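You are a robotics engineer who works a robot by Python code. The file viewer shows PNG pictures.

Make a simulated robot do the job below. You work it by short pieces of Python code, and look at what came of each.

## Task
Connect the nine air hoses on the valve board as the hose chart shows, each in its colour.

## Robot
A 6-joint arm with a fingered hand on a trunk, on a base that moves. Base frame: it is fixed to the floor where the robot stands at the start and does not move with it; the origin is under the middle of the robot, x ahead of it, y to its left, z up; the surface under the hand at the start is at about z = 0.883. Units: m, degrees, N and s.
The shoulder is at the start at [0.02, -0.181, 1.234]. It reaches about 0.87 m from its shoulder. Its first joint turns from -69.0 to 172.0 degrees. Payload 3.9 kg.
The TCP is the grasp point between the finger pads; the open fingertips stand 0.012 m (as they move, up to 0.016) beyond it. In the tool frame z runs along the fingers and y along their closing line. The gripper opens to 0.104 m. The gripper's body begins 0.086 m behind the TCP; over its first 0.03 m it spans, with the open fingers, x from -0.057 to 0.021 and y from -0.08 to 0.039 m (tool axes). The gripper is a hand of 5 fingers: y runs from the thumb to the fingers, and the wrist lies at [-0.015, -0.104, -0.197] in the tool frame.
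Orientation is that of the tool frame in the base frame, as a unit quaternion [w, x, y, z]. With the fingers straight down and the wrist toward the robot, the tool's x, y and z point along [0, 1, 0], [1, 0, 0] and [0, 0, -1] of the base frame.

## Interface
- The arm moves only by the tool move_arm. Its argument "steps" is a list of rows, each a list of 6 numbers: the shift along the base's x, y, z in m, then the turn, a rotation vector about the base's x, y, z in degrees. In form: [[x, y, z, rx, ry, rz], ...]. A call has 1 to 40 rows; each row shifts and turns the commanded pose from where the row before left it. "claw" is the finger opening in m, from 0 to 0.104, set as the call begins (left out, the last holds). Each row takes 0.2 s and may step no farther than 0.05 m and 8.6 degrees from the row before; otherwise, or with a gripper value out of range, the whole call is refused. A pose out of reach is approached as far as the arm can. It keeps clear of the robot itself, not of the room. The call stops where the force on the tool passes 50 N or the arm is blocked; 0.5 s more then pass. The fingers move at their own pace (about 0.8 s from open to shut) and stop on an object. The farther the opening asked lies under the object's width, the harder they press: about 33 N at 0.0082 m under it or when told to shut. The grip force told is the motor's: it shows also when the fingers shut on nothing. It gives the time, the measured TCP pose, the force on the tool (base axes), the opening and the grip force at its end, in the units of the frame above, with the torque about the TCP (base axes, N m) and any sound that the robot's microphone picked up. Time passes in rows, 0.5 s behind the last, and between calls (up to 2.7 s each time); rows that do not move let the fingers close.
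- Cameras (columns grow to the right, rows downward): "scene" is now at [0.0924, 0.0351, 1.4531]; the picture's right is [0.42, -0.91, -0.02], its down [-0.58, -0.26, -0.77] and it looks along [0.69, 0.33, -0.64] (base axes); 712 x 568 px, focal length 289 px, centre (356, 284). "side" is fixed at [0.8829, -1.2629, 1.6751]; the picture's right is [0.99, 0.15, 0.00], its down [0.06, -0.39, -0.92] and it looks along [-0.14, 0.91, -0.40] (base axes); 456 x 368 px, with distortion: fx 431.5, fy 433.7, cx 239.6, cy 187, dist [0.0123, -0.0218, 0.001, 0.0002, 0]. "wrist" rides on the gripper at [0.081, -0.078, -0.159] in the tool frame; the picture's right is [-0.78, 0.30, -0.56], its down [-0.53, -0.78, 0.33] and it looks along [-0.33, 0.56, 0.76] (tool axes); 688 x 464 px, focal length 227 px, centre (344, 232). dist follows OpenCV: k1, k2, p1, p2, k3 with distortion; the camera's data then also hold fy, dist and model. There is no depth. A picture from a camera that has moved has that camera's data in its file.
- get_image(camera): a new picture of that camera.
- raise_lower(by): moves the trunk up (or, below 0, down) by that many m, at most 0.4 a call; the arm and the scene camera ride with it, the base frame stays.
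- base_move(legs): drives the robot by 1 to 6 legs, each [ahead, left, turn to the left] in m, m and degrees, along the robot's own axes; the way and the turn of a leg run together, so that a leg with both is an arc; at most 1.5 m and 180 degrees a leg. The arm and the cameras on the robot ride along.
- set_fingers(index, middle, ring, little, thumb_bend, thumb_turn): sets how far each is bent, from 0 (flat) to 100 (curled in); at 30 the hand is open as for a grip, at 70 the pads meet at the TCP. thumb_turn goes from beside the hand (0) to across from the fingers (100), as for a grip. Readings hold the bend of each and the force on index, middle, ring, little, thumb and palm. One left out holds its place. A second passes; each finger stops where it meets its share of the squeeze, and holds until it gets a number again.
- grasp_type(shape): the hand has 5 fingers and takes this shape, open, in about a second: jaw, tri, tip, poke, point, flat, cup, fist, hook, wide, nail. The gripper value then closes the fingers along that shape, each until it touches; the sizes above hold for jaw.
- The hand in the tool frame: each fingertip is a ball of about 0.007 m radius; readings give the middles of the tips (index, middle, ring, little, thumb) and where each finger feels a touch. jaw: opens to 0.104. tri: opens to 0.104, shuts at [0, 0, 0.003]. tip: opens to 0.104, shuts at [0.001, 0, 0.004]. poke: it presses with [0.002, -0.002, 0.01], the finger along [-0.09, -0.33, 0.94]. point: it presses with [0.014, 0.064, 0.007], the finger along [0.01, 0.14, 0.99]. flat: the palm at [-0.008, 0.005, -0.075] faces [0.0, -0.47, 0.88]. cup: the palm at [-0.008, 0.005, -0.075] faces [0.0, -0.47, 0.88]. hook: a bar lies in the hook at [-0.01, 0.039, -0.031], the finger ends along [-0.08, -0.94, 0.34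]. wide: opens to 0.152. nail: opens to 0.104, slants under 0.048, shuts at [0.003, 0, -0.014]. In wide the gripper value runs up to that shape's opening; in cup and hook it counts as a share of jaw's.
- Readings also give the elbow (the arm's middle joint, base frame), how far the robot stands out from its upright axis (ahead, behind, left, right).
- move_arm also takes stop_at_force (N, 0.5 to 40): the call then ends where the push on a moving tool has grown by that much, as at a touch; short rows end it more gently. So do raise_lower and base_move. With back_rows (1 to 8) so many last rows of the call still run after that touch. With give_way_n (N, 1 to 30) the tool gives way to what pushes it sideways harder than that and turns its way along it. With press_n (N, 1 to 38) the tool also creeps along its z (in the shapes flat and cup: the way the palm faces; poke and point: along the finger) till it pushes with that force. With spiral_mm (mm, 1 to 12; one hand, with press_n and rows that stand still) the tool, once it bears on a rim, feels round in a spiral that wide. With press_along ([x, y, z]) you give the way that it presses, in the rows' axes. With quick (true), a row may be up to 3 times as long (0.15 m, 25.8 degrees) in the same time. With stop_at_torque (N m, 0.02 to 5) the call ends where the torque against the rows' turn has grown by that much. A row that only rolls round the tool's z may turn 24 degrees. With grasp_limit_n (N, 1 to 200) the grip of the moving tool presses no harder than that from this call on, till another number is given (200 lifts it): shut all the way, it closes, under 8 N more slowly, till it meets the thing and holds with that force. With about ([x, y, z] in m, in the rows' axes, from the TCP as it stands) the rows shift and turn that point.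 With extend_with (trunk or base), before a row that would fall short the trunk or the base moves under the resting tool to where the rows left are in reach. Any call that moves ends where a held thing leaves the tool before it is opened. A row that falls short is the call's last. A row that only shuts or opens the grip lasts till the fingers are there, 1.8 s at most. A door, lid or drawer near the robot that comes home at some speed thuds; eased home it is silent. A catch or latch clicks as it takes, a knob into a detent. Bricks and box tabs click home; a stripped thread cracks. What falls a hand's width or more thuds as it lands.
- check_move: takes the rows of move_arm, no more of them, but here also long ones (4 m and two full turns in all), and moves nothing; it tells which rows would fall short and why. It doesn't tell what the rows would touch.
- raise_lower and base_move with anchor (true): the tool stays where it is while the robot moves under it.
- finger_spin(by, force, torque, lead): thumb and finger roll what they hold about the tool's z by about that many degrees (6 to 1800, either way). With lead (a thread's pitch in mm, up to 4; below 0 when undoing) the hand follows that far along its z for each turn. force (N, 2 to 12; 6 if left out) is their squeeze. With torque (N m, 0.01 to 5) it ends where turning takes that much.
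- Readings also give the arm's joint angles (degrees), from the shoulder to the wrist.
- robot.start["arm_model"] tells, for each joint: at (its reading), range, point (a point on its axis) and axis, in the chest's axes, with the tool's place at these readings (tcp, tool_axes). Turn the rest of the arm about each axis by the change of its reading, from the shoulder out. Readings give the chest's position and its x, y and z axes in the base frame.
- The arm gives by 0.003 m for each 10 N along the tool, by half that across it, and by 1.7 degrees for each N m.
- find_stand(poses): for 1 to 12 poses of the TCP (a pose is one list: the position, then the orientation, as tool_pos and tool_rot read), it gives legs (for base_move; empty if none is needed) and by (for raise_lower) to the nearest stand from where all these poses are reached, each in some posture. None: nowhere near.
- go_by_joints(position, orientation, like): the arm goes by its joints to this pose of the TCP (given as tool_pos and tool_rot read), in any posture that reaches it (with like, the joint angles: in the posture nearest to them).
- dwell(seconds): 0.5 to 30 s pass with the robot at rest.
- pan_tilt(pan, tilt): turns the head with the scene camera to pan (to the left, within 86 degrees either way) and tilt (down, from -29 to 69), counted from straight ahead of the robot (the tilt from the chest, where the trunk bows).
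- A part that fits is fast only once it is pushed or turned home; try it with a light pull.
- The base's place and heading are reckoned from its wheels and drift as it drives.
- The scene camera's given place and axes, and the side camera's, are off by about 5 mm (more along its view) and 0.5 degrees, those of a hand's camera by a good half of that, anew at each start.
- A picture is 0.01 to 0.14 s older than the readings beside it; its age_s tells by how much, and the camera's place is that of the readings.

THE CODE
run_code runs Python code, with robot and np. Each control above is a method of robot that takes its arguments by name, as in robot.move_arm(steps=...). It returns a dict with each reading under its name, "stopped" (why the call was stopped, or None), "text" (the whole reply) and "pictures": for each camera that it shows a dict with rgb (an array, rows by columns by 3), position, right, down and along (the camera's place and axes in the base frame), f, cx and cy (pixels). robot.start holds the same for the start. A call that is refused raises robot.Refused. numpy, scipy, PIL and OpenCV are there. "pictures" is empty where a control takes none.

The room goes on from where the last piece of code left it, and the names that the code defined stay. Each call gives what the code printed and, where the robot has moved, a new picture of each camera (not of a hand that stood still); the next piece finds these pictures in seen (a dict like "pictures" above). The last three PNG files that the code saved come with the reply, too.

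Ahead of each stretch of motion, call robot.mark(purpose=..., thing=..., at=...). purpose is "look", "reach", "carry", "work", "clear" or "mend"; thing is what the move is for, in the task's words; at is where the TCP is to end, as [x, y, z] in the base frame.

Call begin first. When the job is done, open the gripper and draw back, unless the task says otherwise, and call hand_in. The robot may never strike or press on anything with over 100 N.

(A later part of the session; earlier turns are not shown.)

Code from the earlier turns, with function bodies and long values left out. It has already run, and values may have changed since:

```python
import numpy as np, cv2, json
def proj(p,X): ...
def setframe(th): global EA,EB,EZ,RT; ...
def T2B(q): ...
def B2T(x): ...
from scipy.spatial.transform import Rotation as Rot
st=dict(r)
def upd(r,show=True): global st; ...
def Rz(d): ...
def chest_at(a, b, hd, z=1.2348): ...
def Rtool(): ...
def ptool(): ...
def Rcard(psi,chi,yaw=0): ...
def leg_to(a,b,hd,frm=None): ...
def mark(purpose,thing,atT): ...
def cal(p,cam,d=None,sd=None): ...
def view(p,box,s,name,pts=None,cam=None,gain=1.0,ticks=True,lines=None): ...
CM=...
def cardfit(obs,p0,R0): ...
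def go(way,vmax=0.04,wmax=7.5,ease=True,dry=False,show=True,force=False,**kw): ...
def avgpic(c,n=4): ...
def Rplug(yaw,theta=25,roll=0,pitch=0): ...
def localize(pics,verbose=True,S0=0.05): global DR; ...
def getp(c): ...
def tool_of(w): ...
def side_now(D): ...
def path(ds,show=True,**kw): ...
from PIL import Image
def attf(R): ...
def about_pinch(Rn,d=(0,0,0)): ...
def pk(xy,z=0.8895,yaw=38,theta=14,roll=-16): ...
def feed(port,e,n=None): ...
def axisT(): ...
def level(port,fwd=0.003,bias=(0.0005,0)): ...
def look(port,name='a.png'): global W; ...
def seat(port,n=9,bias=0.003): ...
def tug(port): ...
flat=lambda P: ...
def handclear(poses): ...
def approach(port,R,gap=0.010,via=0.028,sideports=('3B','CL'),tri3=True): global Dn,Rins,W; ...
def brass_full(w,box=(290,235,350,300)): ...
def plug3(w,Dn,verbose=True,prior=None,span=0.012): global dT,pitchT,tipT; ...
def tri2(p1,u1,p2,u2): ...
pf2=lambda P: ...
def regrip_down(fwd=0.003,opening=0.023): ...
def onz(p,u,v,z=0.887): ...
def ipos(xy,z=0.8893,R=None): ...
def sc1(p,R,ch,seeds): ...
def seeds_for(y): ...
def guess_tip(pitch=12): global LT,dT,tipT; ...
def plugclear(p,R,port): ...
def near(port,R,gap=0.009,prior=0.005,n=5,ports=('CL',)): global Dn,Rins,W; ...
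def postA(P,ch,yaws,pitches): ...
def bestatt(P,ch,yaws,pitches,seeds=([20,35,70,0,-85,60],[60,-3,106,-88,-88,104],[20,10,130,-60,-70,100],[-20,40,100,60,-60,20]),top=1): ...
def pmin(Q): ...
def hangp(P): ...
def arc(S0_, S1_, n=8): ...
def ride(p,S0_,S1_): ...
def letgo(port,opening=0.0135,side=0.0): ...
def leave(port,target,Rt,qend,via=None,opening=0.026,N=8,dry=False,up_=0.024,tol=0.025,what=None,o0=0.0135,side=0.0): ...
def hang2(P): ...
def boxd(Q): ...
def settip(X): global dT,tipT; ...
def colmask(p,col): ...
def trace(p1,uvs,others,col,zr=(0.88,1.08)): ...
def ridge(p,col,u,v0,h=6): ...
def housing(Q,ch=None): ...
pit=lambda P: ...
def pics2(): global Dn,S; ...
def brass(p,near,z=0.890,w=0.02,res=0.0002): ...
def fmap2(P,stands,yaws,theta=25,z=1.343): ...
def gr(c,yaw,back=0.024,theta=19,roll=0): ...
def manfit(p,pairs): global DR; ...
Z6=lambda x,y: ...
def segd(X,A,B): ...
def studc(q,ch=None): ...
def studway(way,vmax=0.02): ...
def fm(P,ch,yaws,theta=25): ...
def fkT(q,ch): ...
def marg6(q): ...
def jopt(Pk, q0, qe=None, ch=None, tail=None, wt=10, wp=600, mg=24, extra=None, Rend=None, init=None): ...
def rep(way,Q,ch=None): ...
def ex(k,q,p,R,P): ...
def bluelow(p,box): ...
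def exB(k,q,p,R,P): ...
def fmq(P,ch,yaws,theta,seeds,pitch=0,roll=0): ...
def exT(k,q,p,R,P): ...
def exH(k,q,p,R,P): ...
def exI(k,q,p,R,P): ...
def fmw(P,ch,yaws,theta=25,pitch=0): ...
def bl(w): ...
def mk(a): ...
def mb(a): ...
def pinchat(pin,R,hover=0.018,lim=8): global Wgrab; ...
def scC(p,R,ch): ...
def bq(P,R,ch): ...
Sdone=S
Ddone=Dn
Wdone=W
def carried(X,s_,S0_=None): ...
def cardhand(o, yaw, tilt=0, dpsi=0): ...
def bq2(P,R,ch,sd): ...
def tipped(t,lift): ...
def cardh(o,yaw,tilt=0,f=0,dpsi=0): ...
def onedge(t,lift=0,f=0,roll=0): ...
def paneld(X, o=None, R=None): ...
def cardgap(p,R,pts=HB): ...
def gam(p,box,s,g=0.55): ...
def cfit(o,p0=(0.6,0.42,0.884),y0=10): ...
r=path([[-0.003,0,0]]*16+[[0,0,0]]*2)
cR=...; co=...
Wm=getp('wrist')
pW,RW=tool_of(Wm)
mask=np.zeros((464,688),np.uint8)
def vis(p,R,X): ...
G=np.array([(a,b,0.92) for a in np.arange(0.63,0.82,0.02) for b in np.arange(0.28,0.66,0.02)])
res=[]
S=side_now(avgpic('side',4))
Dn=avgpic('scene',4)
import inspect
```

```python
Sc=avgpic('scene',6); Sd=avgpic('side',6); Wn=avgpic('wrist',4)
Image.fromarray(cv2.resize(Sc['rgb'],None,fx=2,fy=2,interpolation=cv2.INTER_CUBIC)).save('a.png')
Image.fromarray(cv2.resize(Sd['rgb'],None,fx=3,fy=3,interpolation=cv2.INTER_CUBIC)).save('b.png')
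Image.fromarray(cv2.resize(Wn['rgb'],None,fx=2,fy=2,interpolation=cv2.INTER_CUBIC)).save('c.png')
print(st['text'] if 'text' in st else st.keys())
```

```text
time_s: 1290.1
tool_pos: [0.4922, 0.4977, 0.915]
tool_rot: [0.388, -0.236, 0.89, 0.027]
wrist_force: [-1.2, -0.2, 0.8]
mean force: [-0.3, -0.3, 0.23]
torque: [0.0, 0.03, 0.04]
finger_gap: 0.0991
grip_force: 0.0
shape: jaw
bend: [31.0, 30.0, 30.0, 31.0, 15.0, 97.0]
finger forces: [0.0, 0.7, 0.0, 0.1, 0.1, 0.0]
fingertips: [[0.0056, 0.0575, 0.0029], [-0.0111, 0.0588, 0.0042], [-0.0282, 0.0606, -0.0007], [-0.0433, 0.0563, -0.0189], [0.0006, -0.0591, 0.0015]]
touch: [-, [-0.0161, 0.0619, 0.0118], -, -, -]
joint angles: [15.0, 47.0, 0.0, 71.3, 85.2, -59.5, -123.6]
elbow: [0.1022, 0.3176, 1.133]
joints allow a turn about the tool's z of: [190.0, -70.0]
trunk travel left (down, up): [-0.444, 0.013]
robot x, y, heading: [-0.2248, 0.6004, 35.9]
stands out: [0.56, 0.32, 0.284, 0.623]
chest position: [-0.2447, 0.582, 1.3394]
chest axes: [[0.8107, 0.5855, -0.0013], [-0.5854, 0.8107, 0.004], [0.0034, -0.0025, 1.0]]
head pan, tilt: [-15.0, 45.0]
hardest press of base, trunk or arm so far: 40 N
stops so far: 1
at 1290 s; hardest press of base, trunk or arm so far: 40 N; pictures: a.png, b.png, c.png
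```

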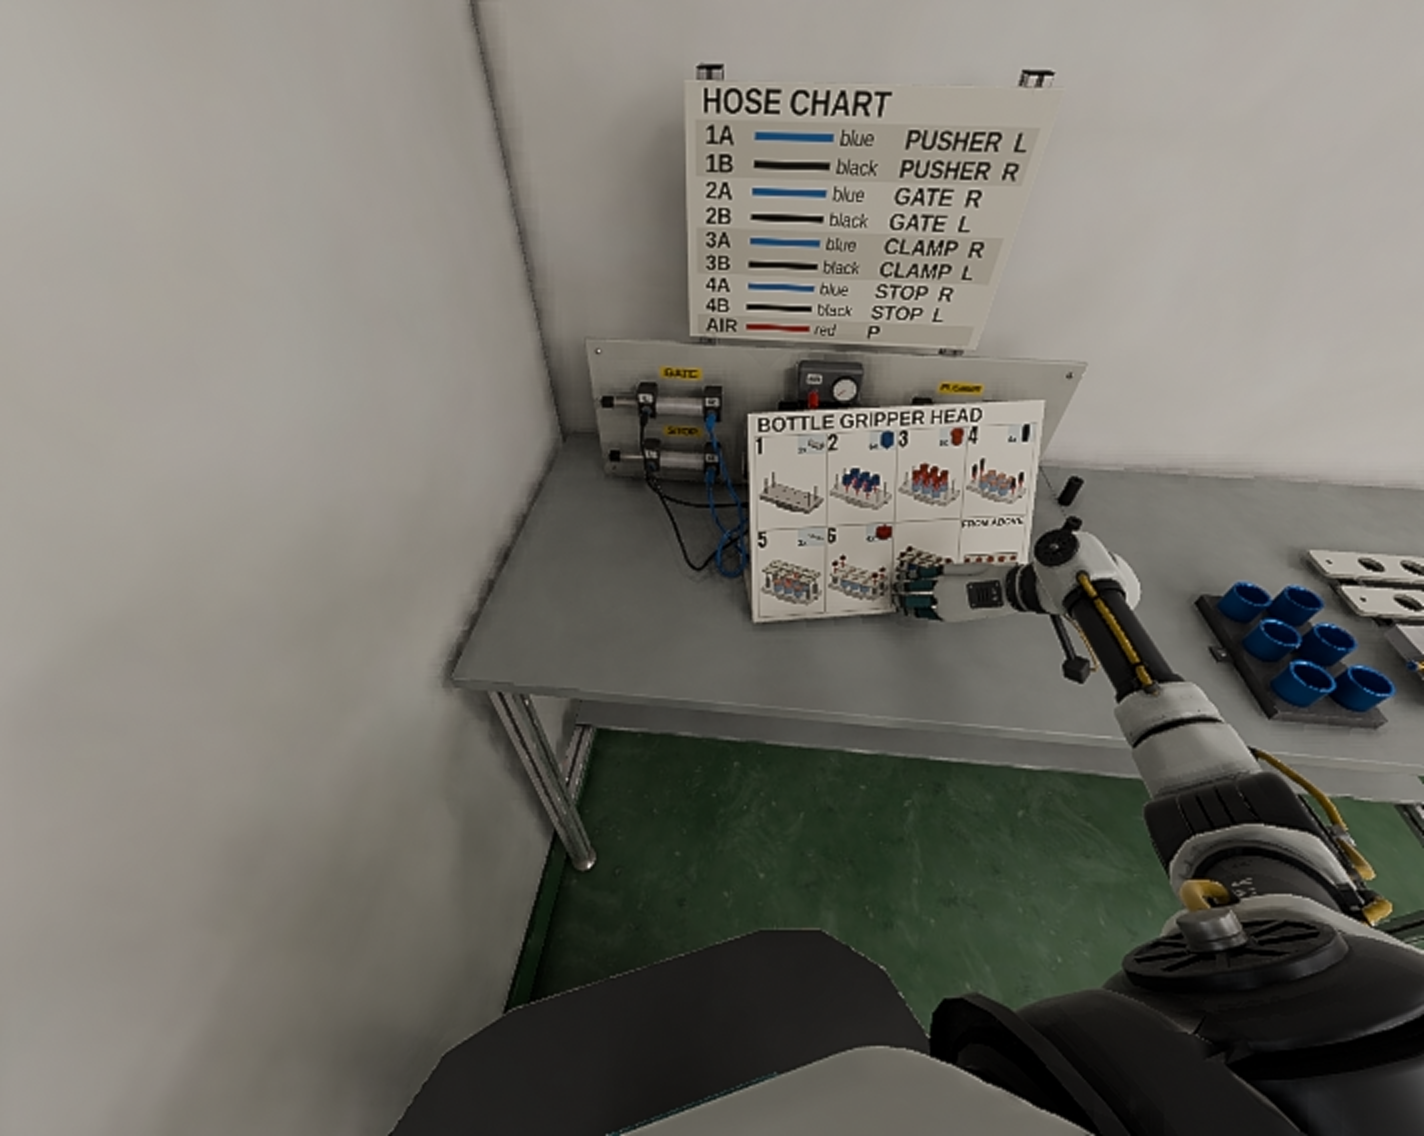

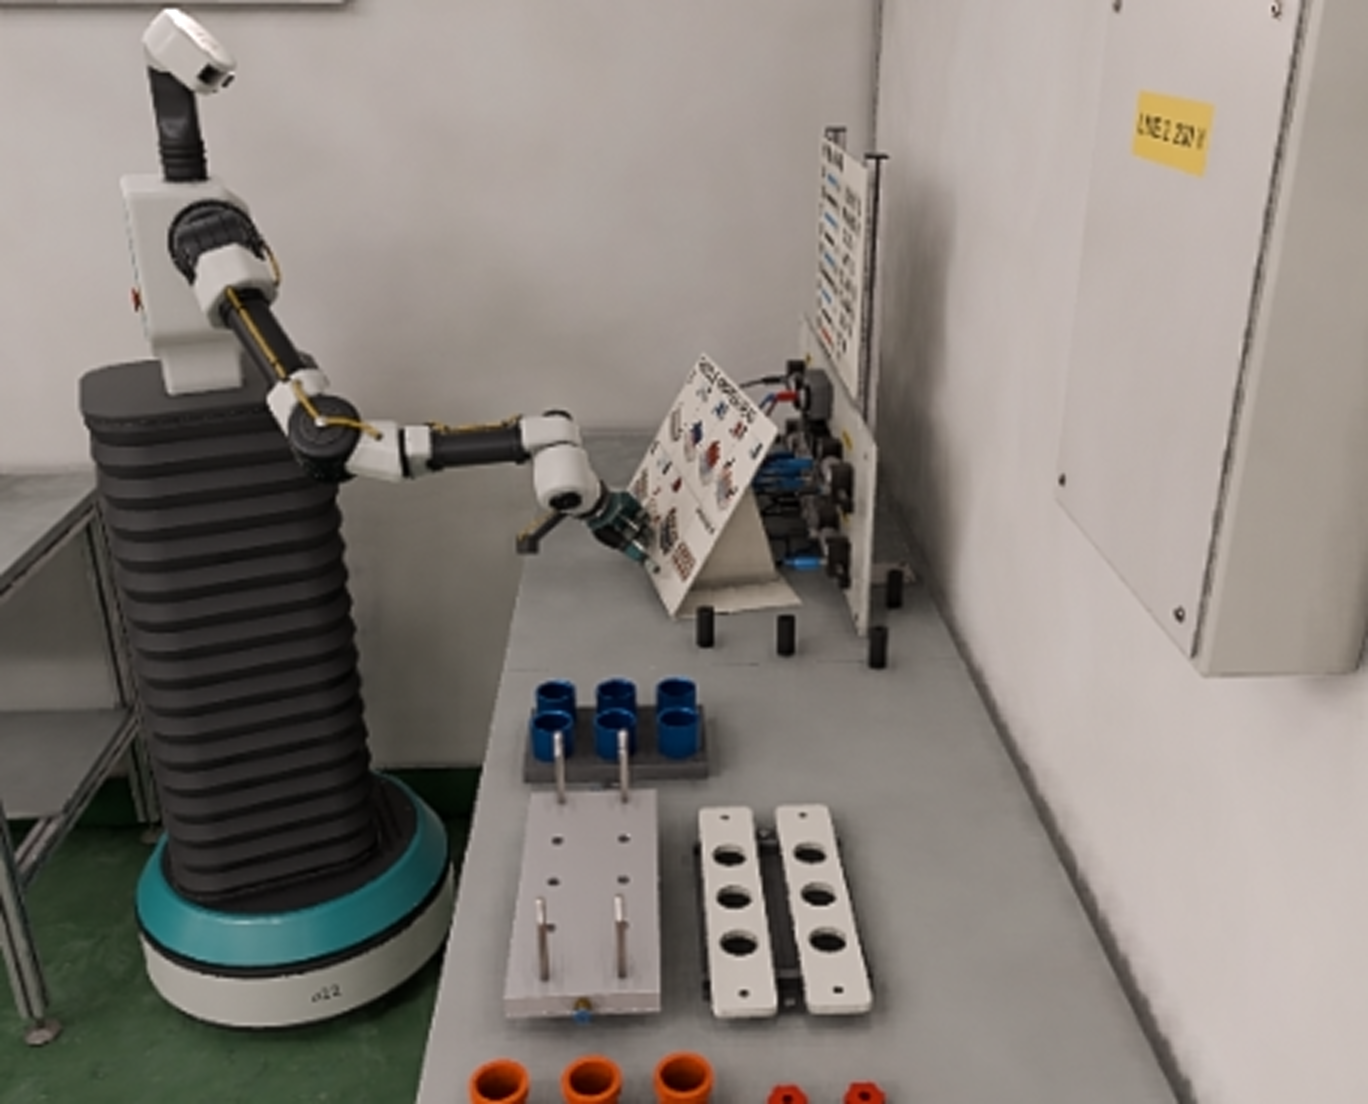

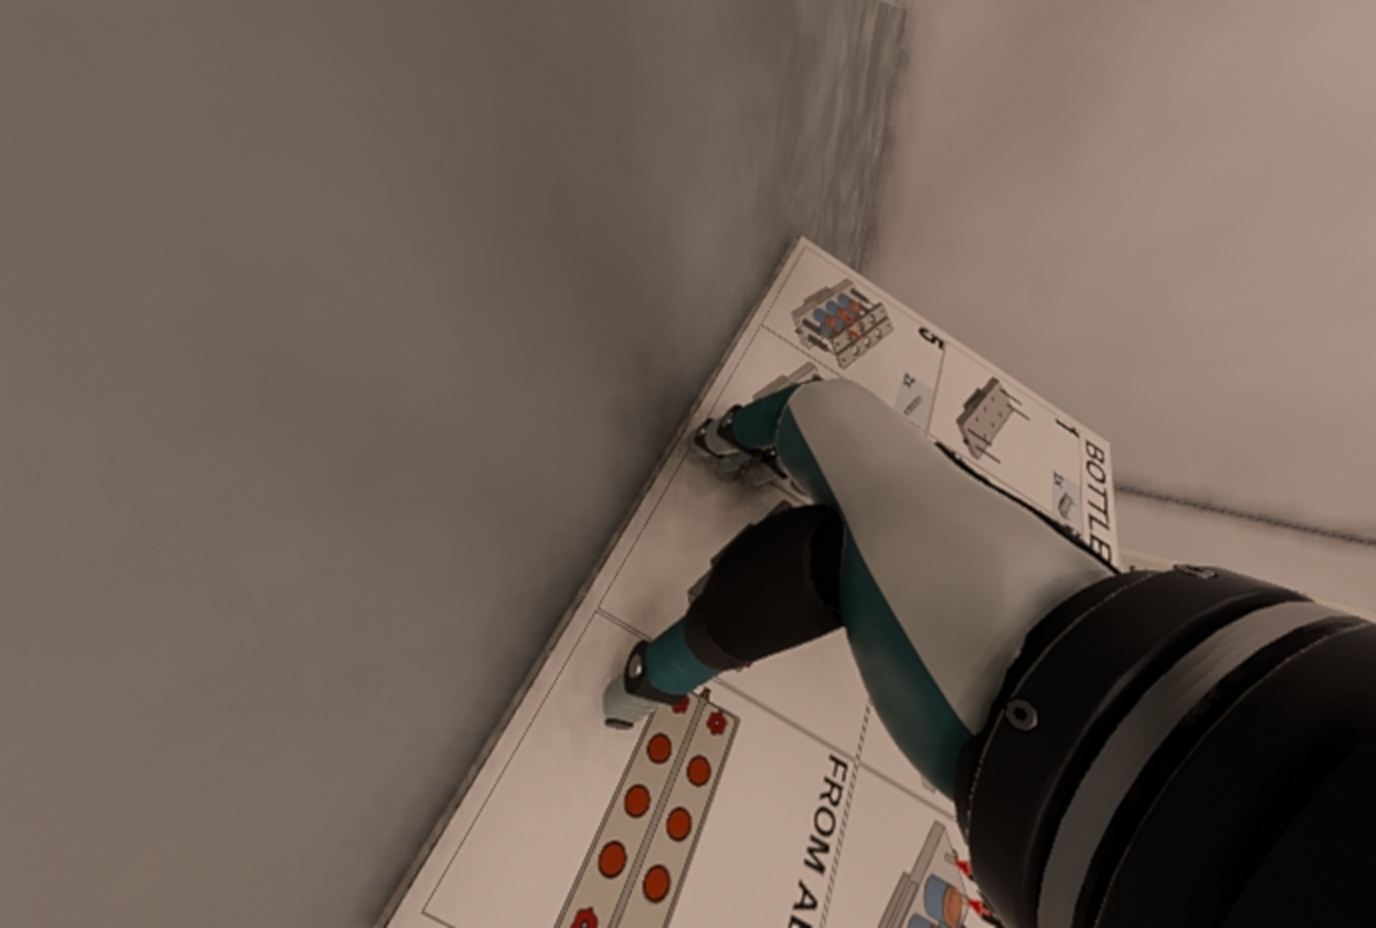

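```python
for nm in ('Sdone','Ddone','Wdone'):
    p=globals()[nm];print(nm,p['rgb'].shape,B2T(p['position']).round(3),p['f'])
def cardlines(o,R):
    L=[]
    P=lambda v:o+R@np.array(v)
    L+=[(P((0,-.21,0)),P((0,.21,0))),(P((0.188,-.21,0)),P((0.188,.21,0))),(P((0,-.21,0)),P((0.188,-.21,0))),(P((0,.21,0)),P((0.188,.21,0)))]
    for y in(-.126,.126): L+=[(P((0,y,0)),P((0.178,y,0)))]
    return L
print(CM)
pp=Sdone
u=proj(pp,T2B(np.array([[0.55,0.85,0.88],[0.55,0.15,0.88],[0.887,0.85,1.15],[0.887,0.15,1.15]])));print(u)
bx=(max(0,u[:,0].min()-10),max(0,u[:,1].min()-10),u[:,0].max()+10,u[:,1].max()+10)
view(pp,bx,5,'a.png',lines=cardlines(co,cR),gain=1.3)
view(Wdone,(0,0,688,464),2,'b.png',lines=cardlines(co,cR),gain=1.3)
view(Ddone,(190,100,320,230),9,'c.png',gain=1.3)
```

```text
Sdone (568, 712, 3) [0.14  0.666 1.561] 289.2
Ddone (368, 456, 3) [ 0.585 -1.427  1.676] 431.5
Wdone (464, 688, 3) [0.614 0.61  1.35 ] 227.4
{'BL': (0, 0.21, 0.003), 'BR': (0, -0.21, 0.003), 'TL': (0.1515, 0.21, 0.261), 'TR': (0.1515, -0.21, 0.261), 'KL': (0.188, 0.21, 0.003), 'KR': (0.188, -0.21, 0.003)}
[[320.871  341.7444]
 [601.0388 395.9053]
 [347.9468 191.5378]
 [618.0241 222.2461]]
at 1290 s; hardest press of base, trunk or arm so far: 40 N; pictures: a.png, b.png, c.png
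```

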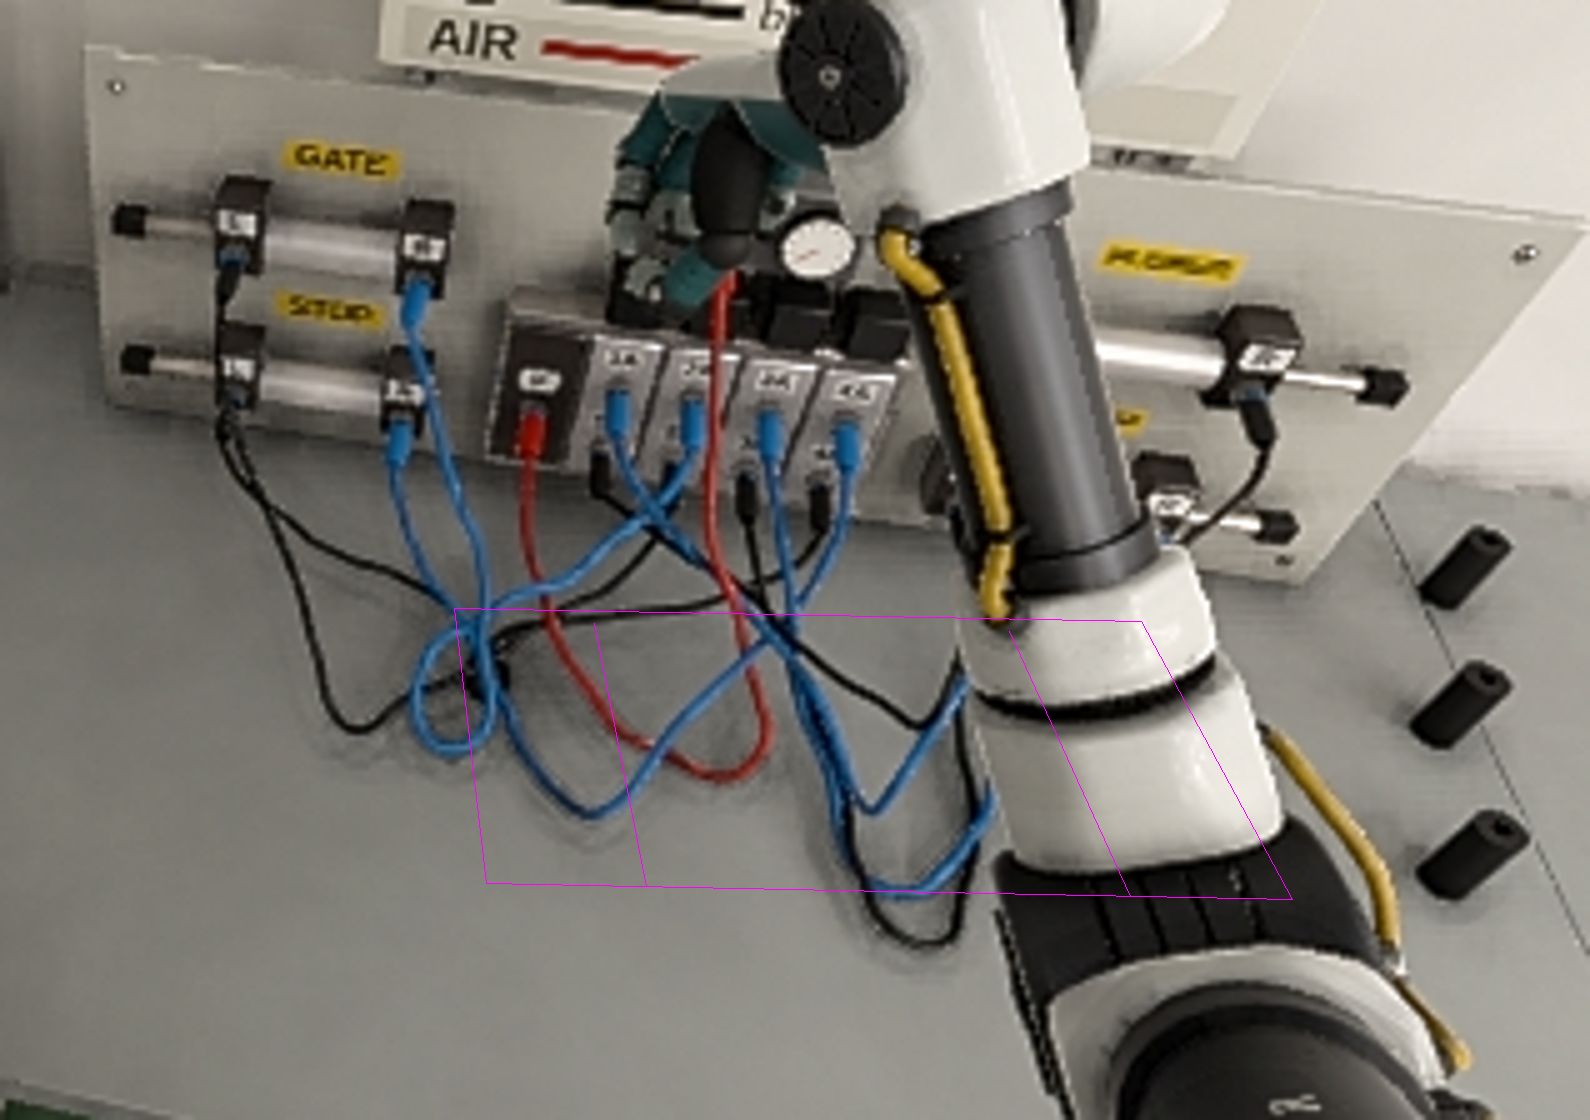

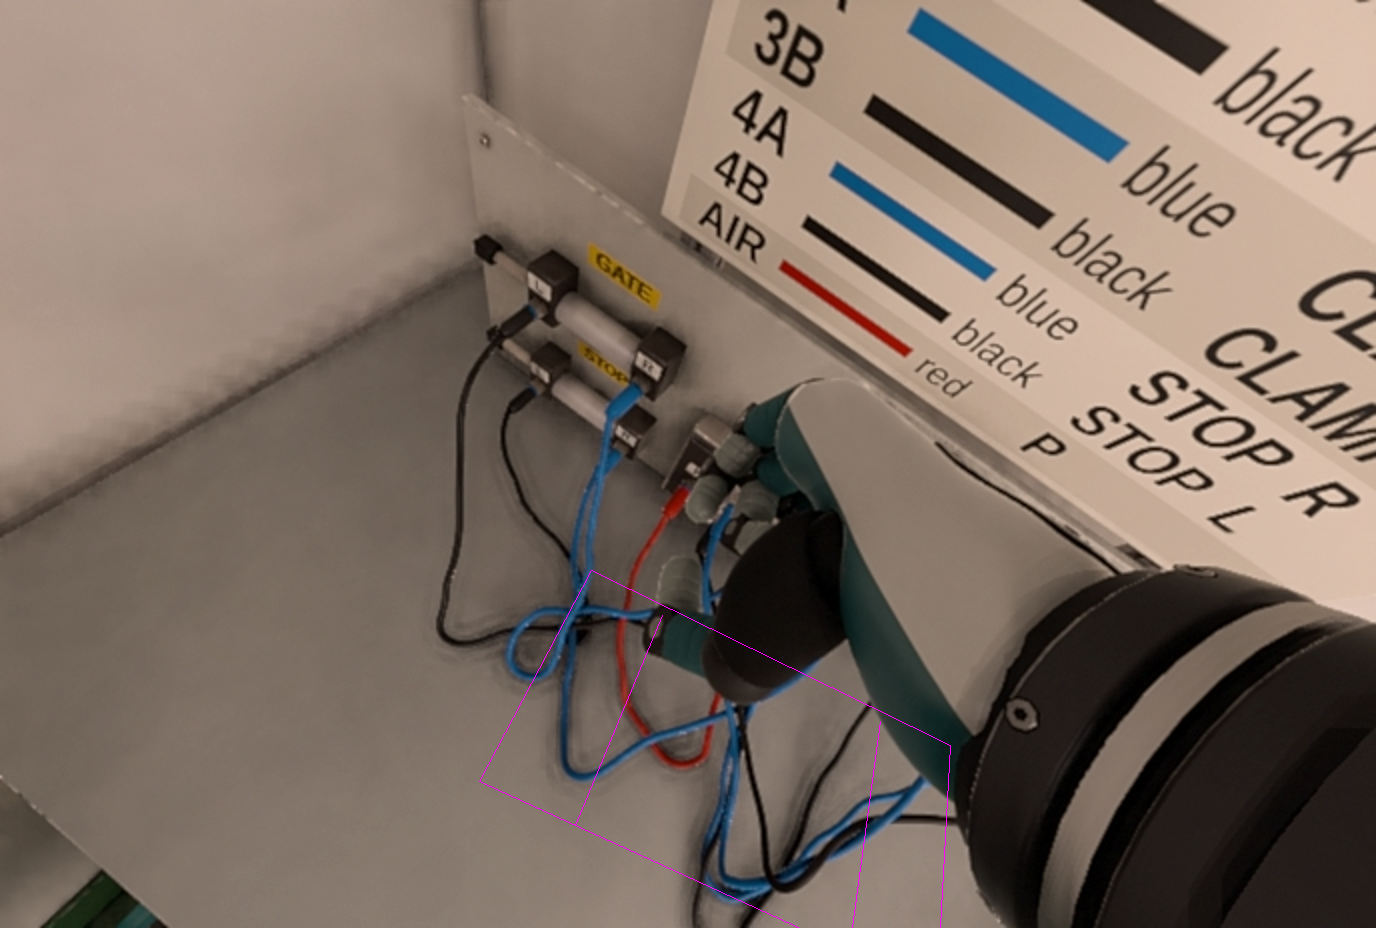

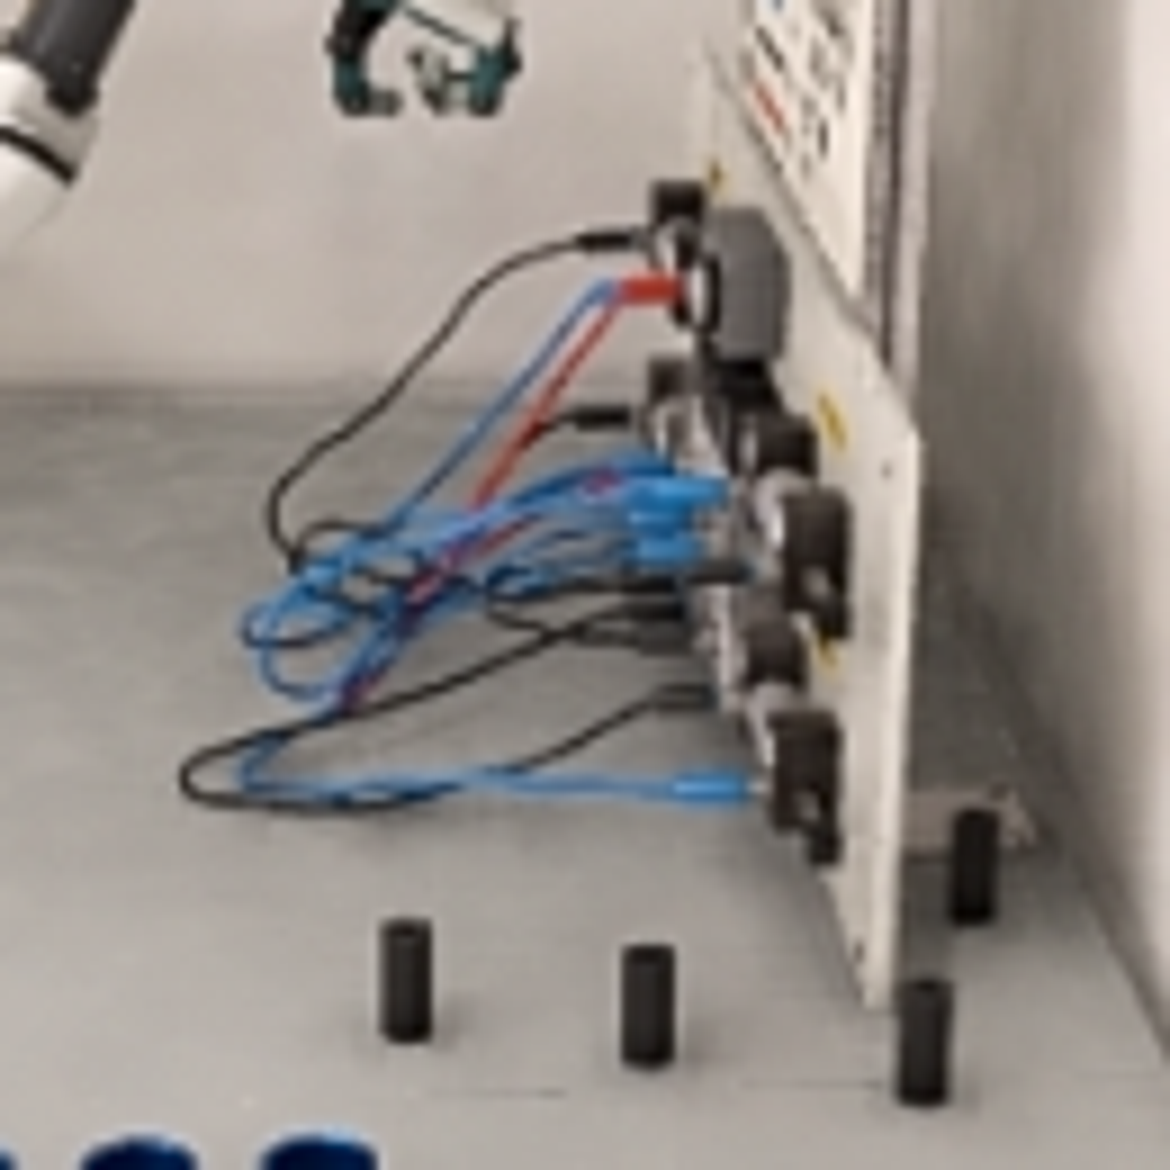

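```python
print(ptool().round(4))
tg=np.array([0.626,0.378,0.915])
mark('carry','instruction card',tg)
good=go([(tg,Rtool())],vmax=0.006,dry=True)
print(good)
if good:
    r=go([(tg,Rtool())],vmax=0.006,show=False,stop_at_force=10)
    r=upd(robot.dwell(seconds=0.5),False)
    print(ptool().round(4),st['stopped'])
    print([l for l in st['text'].split('\n') if l.startswith(('mean','finger f','touch','wrist_f','sound','joint a'))])
    S=cal(avgpic('scene',3),'scene');Dn=side_now(avgpic('side',4))
    view(S,(290,160,570,370),6,'a.png');Image.fromarray(gam(Dn,(200,105,300,215),10)).save('b.png')
```

```text
[0.5982 0.3412 0.915 ]
rows 10 err 0.0 qmin [  16.   40.   65.   77.  -63. -124.] qmax [  24.   47.   70.   85.  -60. -124.] qend [  24.   40.   65.   77.  -63. -124.] step 1.0 elbow minz 1.12 wrist max a,b 0.515 0.271
    hand a<=0.629 (end 0.629) z>=0.912 b<=0.435 | cam a<=0.478
True
[0.6232 0.3779 0.9185] None
['wrist_force: [-5.0, -5.2, 2.9]', 'mean force: [-5.08, -5.85, 3.83]', 'finger forces: [0.0, 7.8, 0.1, 0.1, 0.1, 0.0]', 'touch: [-, [-0.0146, 0.0616, 0.0114], -, -, -]', 'joint angles: [23.1, 40.6, 0.0, 66.4, 77.5, -63.0, -123.5]']
at 1293 s; hardest press of base, trunk or arm so far: 40 N; pictures: scene, wrist, side, a.png, b.png
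```

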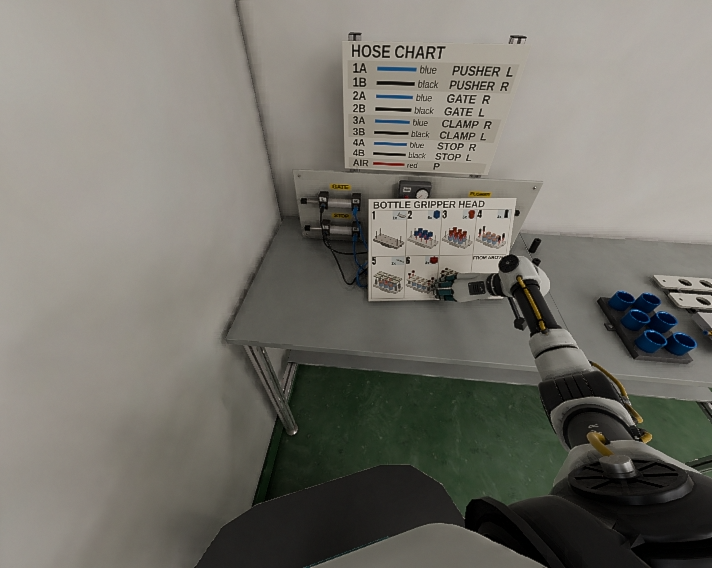

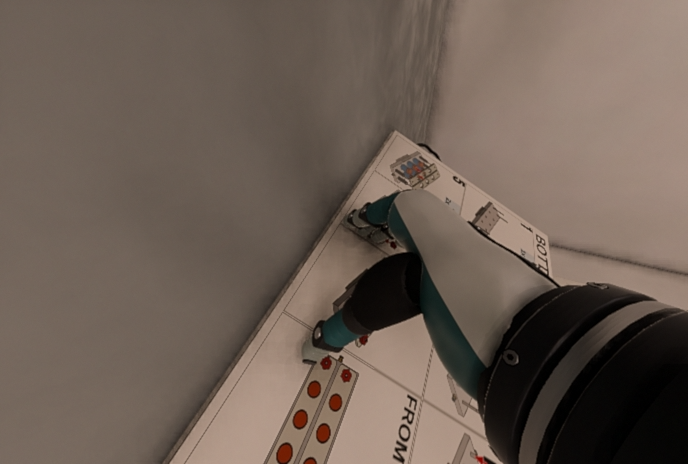

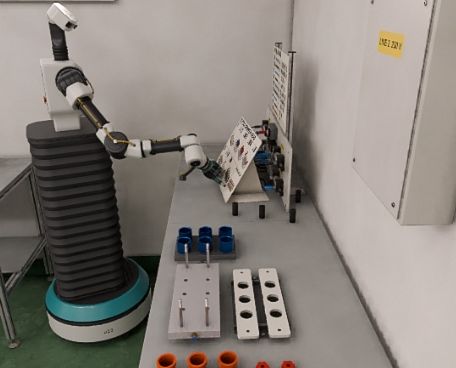

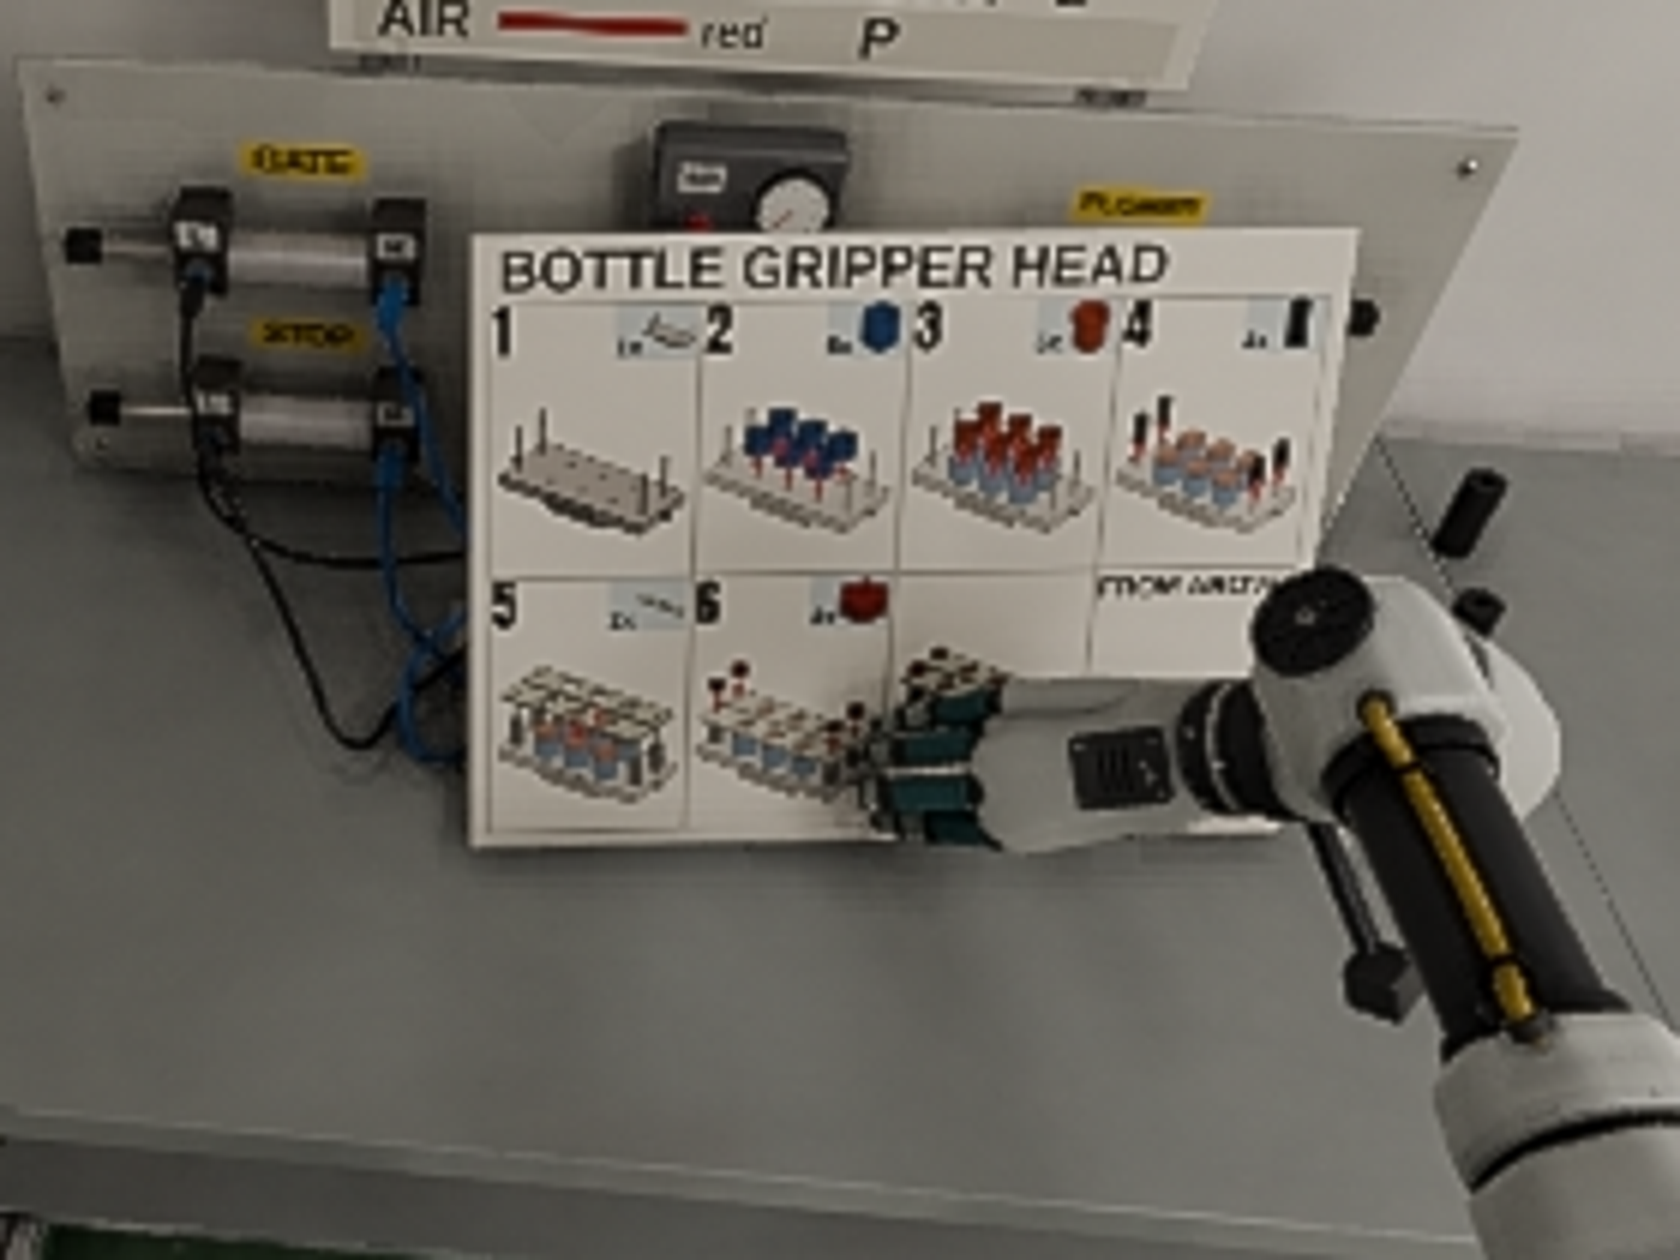

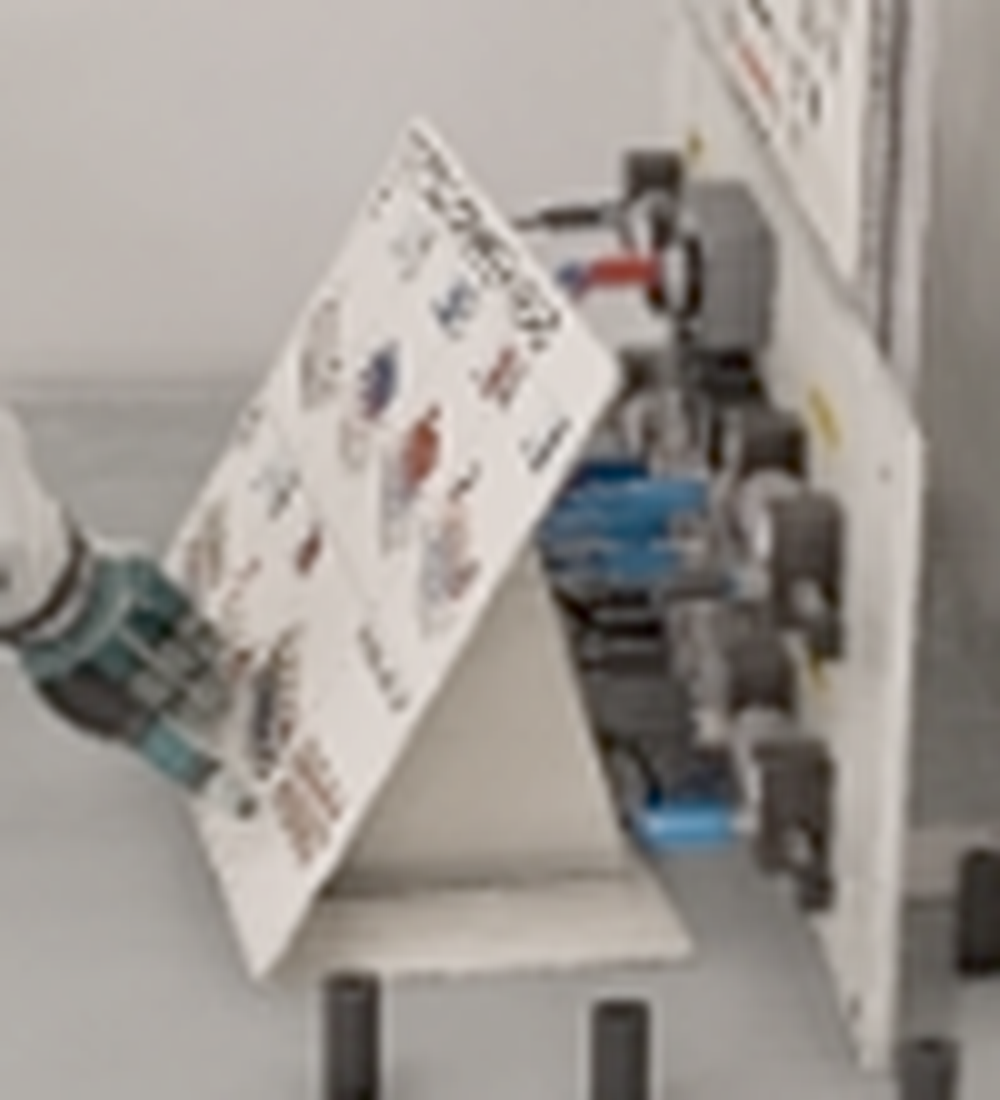

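```python
def sp(x,y): return (290+x/6-.5+0.5,160+y/6)
def dp(x,y): return (200+x/10-.2,105+y/10-.3)
co,cR=cfit([(S,'TL',*sp(472,235)),(S,'TR',*sp(1358,229)),(S,'BL',*sp(472,848)),(Dn,'TL',*dp(419,115)),(Dn,'TR',*dp(626,370)),(Dn,'BR',*dp(260,980)),(Dn,'KR',*dp(695,948))])
print(RT.T@np.array([-5.08,-5.85,3.83]))
P=lambda v:co+cR@np.array(v)
print('gusset backs',P((0.178,.126,0)).round(3),P((0.178,-.126,0)).round(3))
print(proj(Dn,T2B(np.array([P((0.178,-.126,0.003)),P((0.0,-.126,0.003))]))))
```

```text
res [ 0.2  0.2 -0.4 -0.5  0.2 -0.5 -0.2  0.1 -0.3  0.5  0.   0.3 -0.4 -0.2]
[0.6132 0.4319 0.8852] [7.6 0.1 0.2]
   front [-9. -7.  1.] 12
   com [-10.   6.   1.] 11
   foot centre [-10.   9.   1.] 14
   top [-10.  18.   0.] 21
[-6.4292 -4.3236  3.83  ]
gusset backs [0.773 0.58  0.885] [0.806 0.331 0.884]
[[261.9474 191.5916]
 [222.6408 194.7502]]
at 1293 s; hardest press of base, trunk or arm so far: 40 N; pictures: none, as the robot has not moved
```

```python
def fl(): 
    t=st['text'].split('\n');m=[l for l in t if l.startswith('mean')];f=[l for l in t if l.startswith('finger f')]
    mf=np.array(eval(m[0].split(':')[1])) if m else np.array(st['wrist_force'])
    print(round(st['time_s'],1),ptool().round(4),(RT.T@mf).round(2),f[0] if f else '')
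for s in (3,5,8):
    upd(robot.dwell(seconds=s),False);fl()
```

```text
1296.1 [0.6232 0.3783 0.919 ] [-6.32 -3.94  4.38] finger forces: [0.0, 8.3, 0.0, 0.0, 0.0, 0.0]
1301.1 [0.623  0.3759 0.917 ] [-6.31 -3.39  4.13] finger forces: [0.0, 7.7, 0.1, 0.0, 0.0, 0.0]
1309.1 [0.6227 0.376  0.9171] [-6.19 -3.35  4.27] finger forces: [0.0, 8.2, 0.0, 0.0, 0.0, 0.1]
at 1309 s; hardest press of base, trunk or arm so far: 40 N; pictures: scene, wrist, side
```

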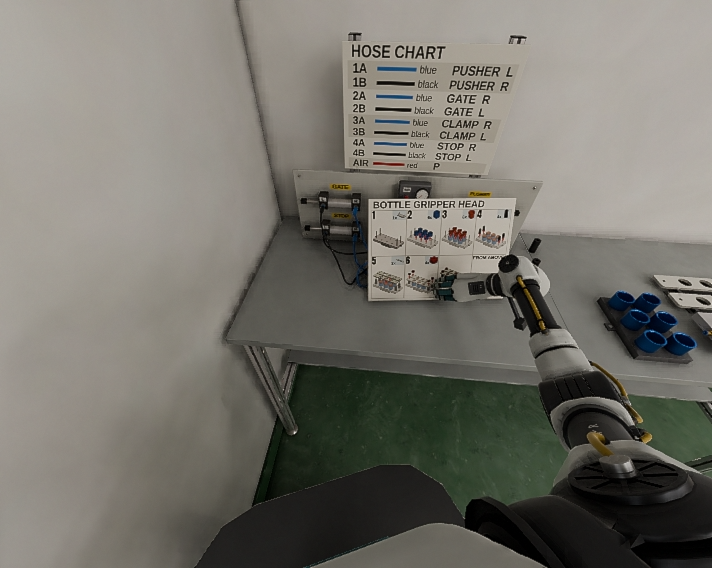

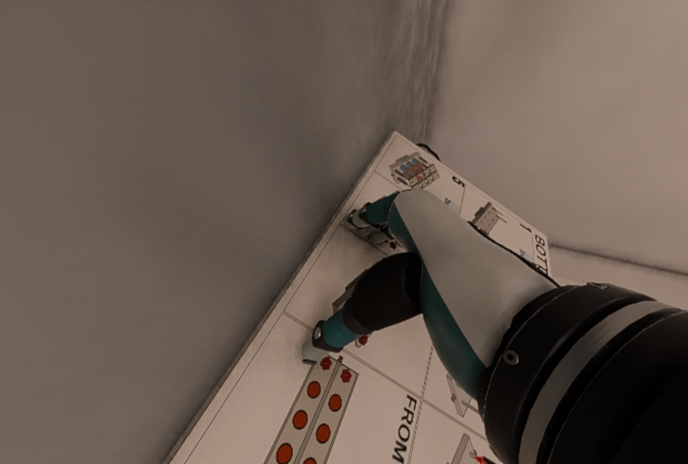

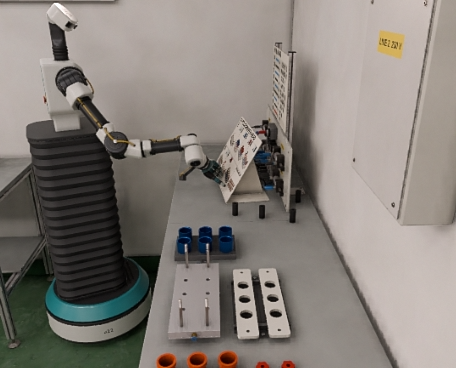

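```python
mark('clear','instruction card',(0.58,0.378,0.915))
for i in range(5):
    path([(-0.002,0.0,0)]*4+[(0,0,0)]*3,show=False);fl()
    ff=eval([l for l in st['text'].split('\n') if l.startswith('finger f')][0].split(':')[1])
    if max(ff)<0.25: break
S=cal(avgpic('scene',3),'scene');Dn=side_now(avgpic('side',4))
view(S,(290,160,570,370),6,'a.png');Image.fromarray(gam(Dn,(200,105,300,215),10)).save('b.png')
```

```text
1310.9 [0.6185 0.3784 0.9168] [-1.55 -0.46  1.36] finger forces: [0.1, 2.5, 0.1, 0.0, 0.0, 0.0]
1312.4 [0.6118 0.3781 0.9152] [-1.29 -0.54  1.07] finger forces: [0.1, 2.9, 0.1, 0.0, 0.0, 0.1]
1313.9 [0.6017 0.3777 0.915 ] [-0.9  -0.09  0.31] finger forces: [0.0, 2.3, 0.0, 0.0, 0.0, 0.1]
1315.5 [0.596  0.3781 0.9167] [-0.48 -0.18  0.  ] finger forces: [0.0, 1.3, 0.0, 0.1, 0.0, 0.0]
1317.0 [0.5881 0.3792 0.916 ] [-0.01 -0.19  0.07] finger forces: [0.1, 0.0, 0.0, 0.0, 0.0, 0.0]
at 1317 s; hardest press of base, trunk or arm so far: 40 N; pictures: scene, wrist, side, a.png, b.png
```

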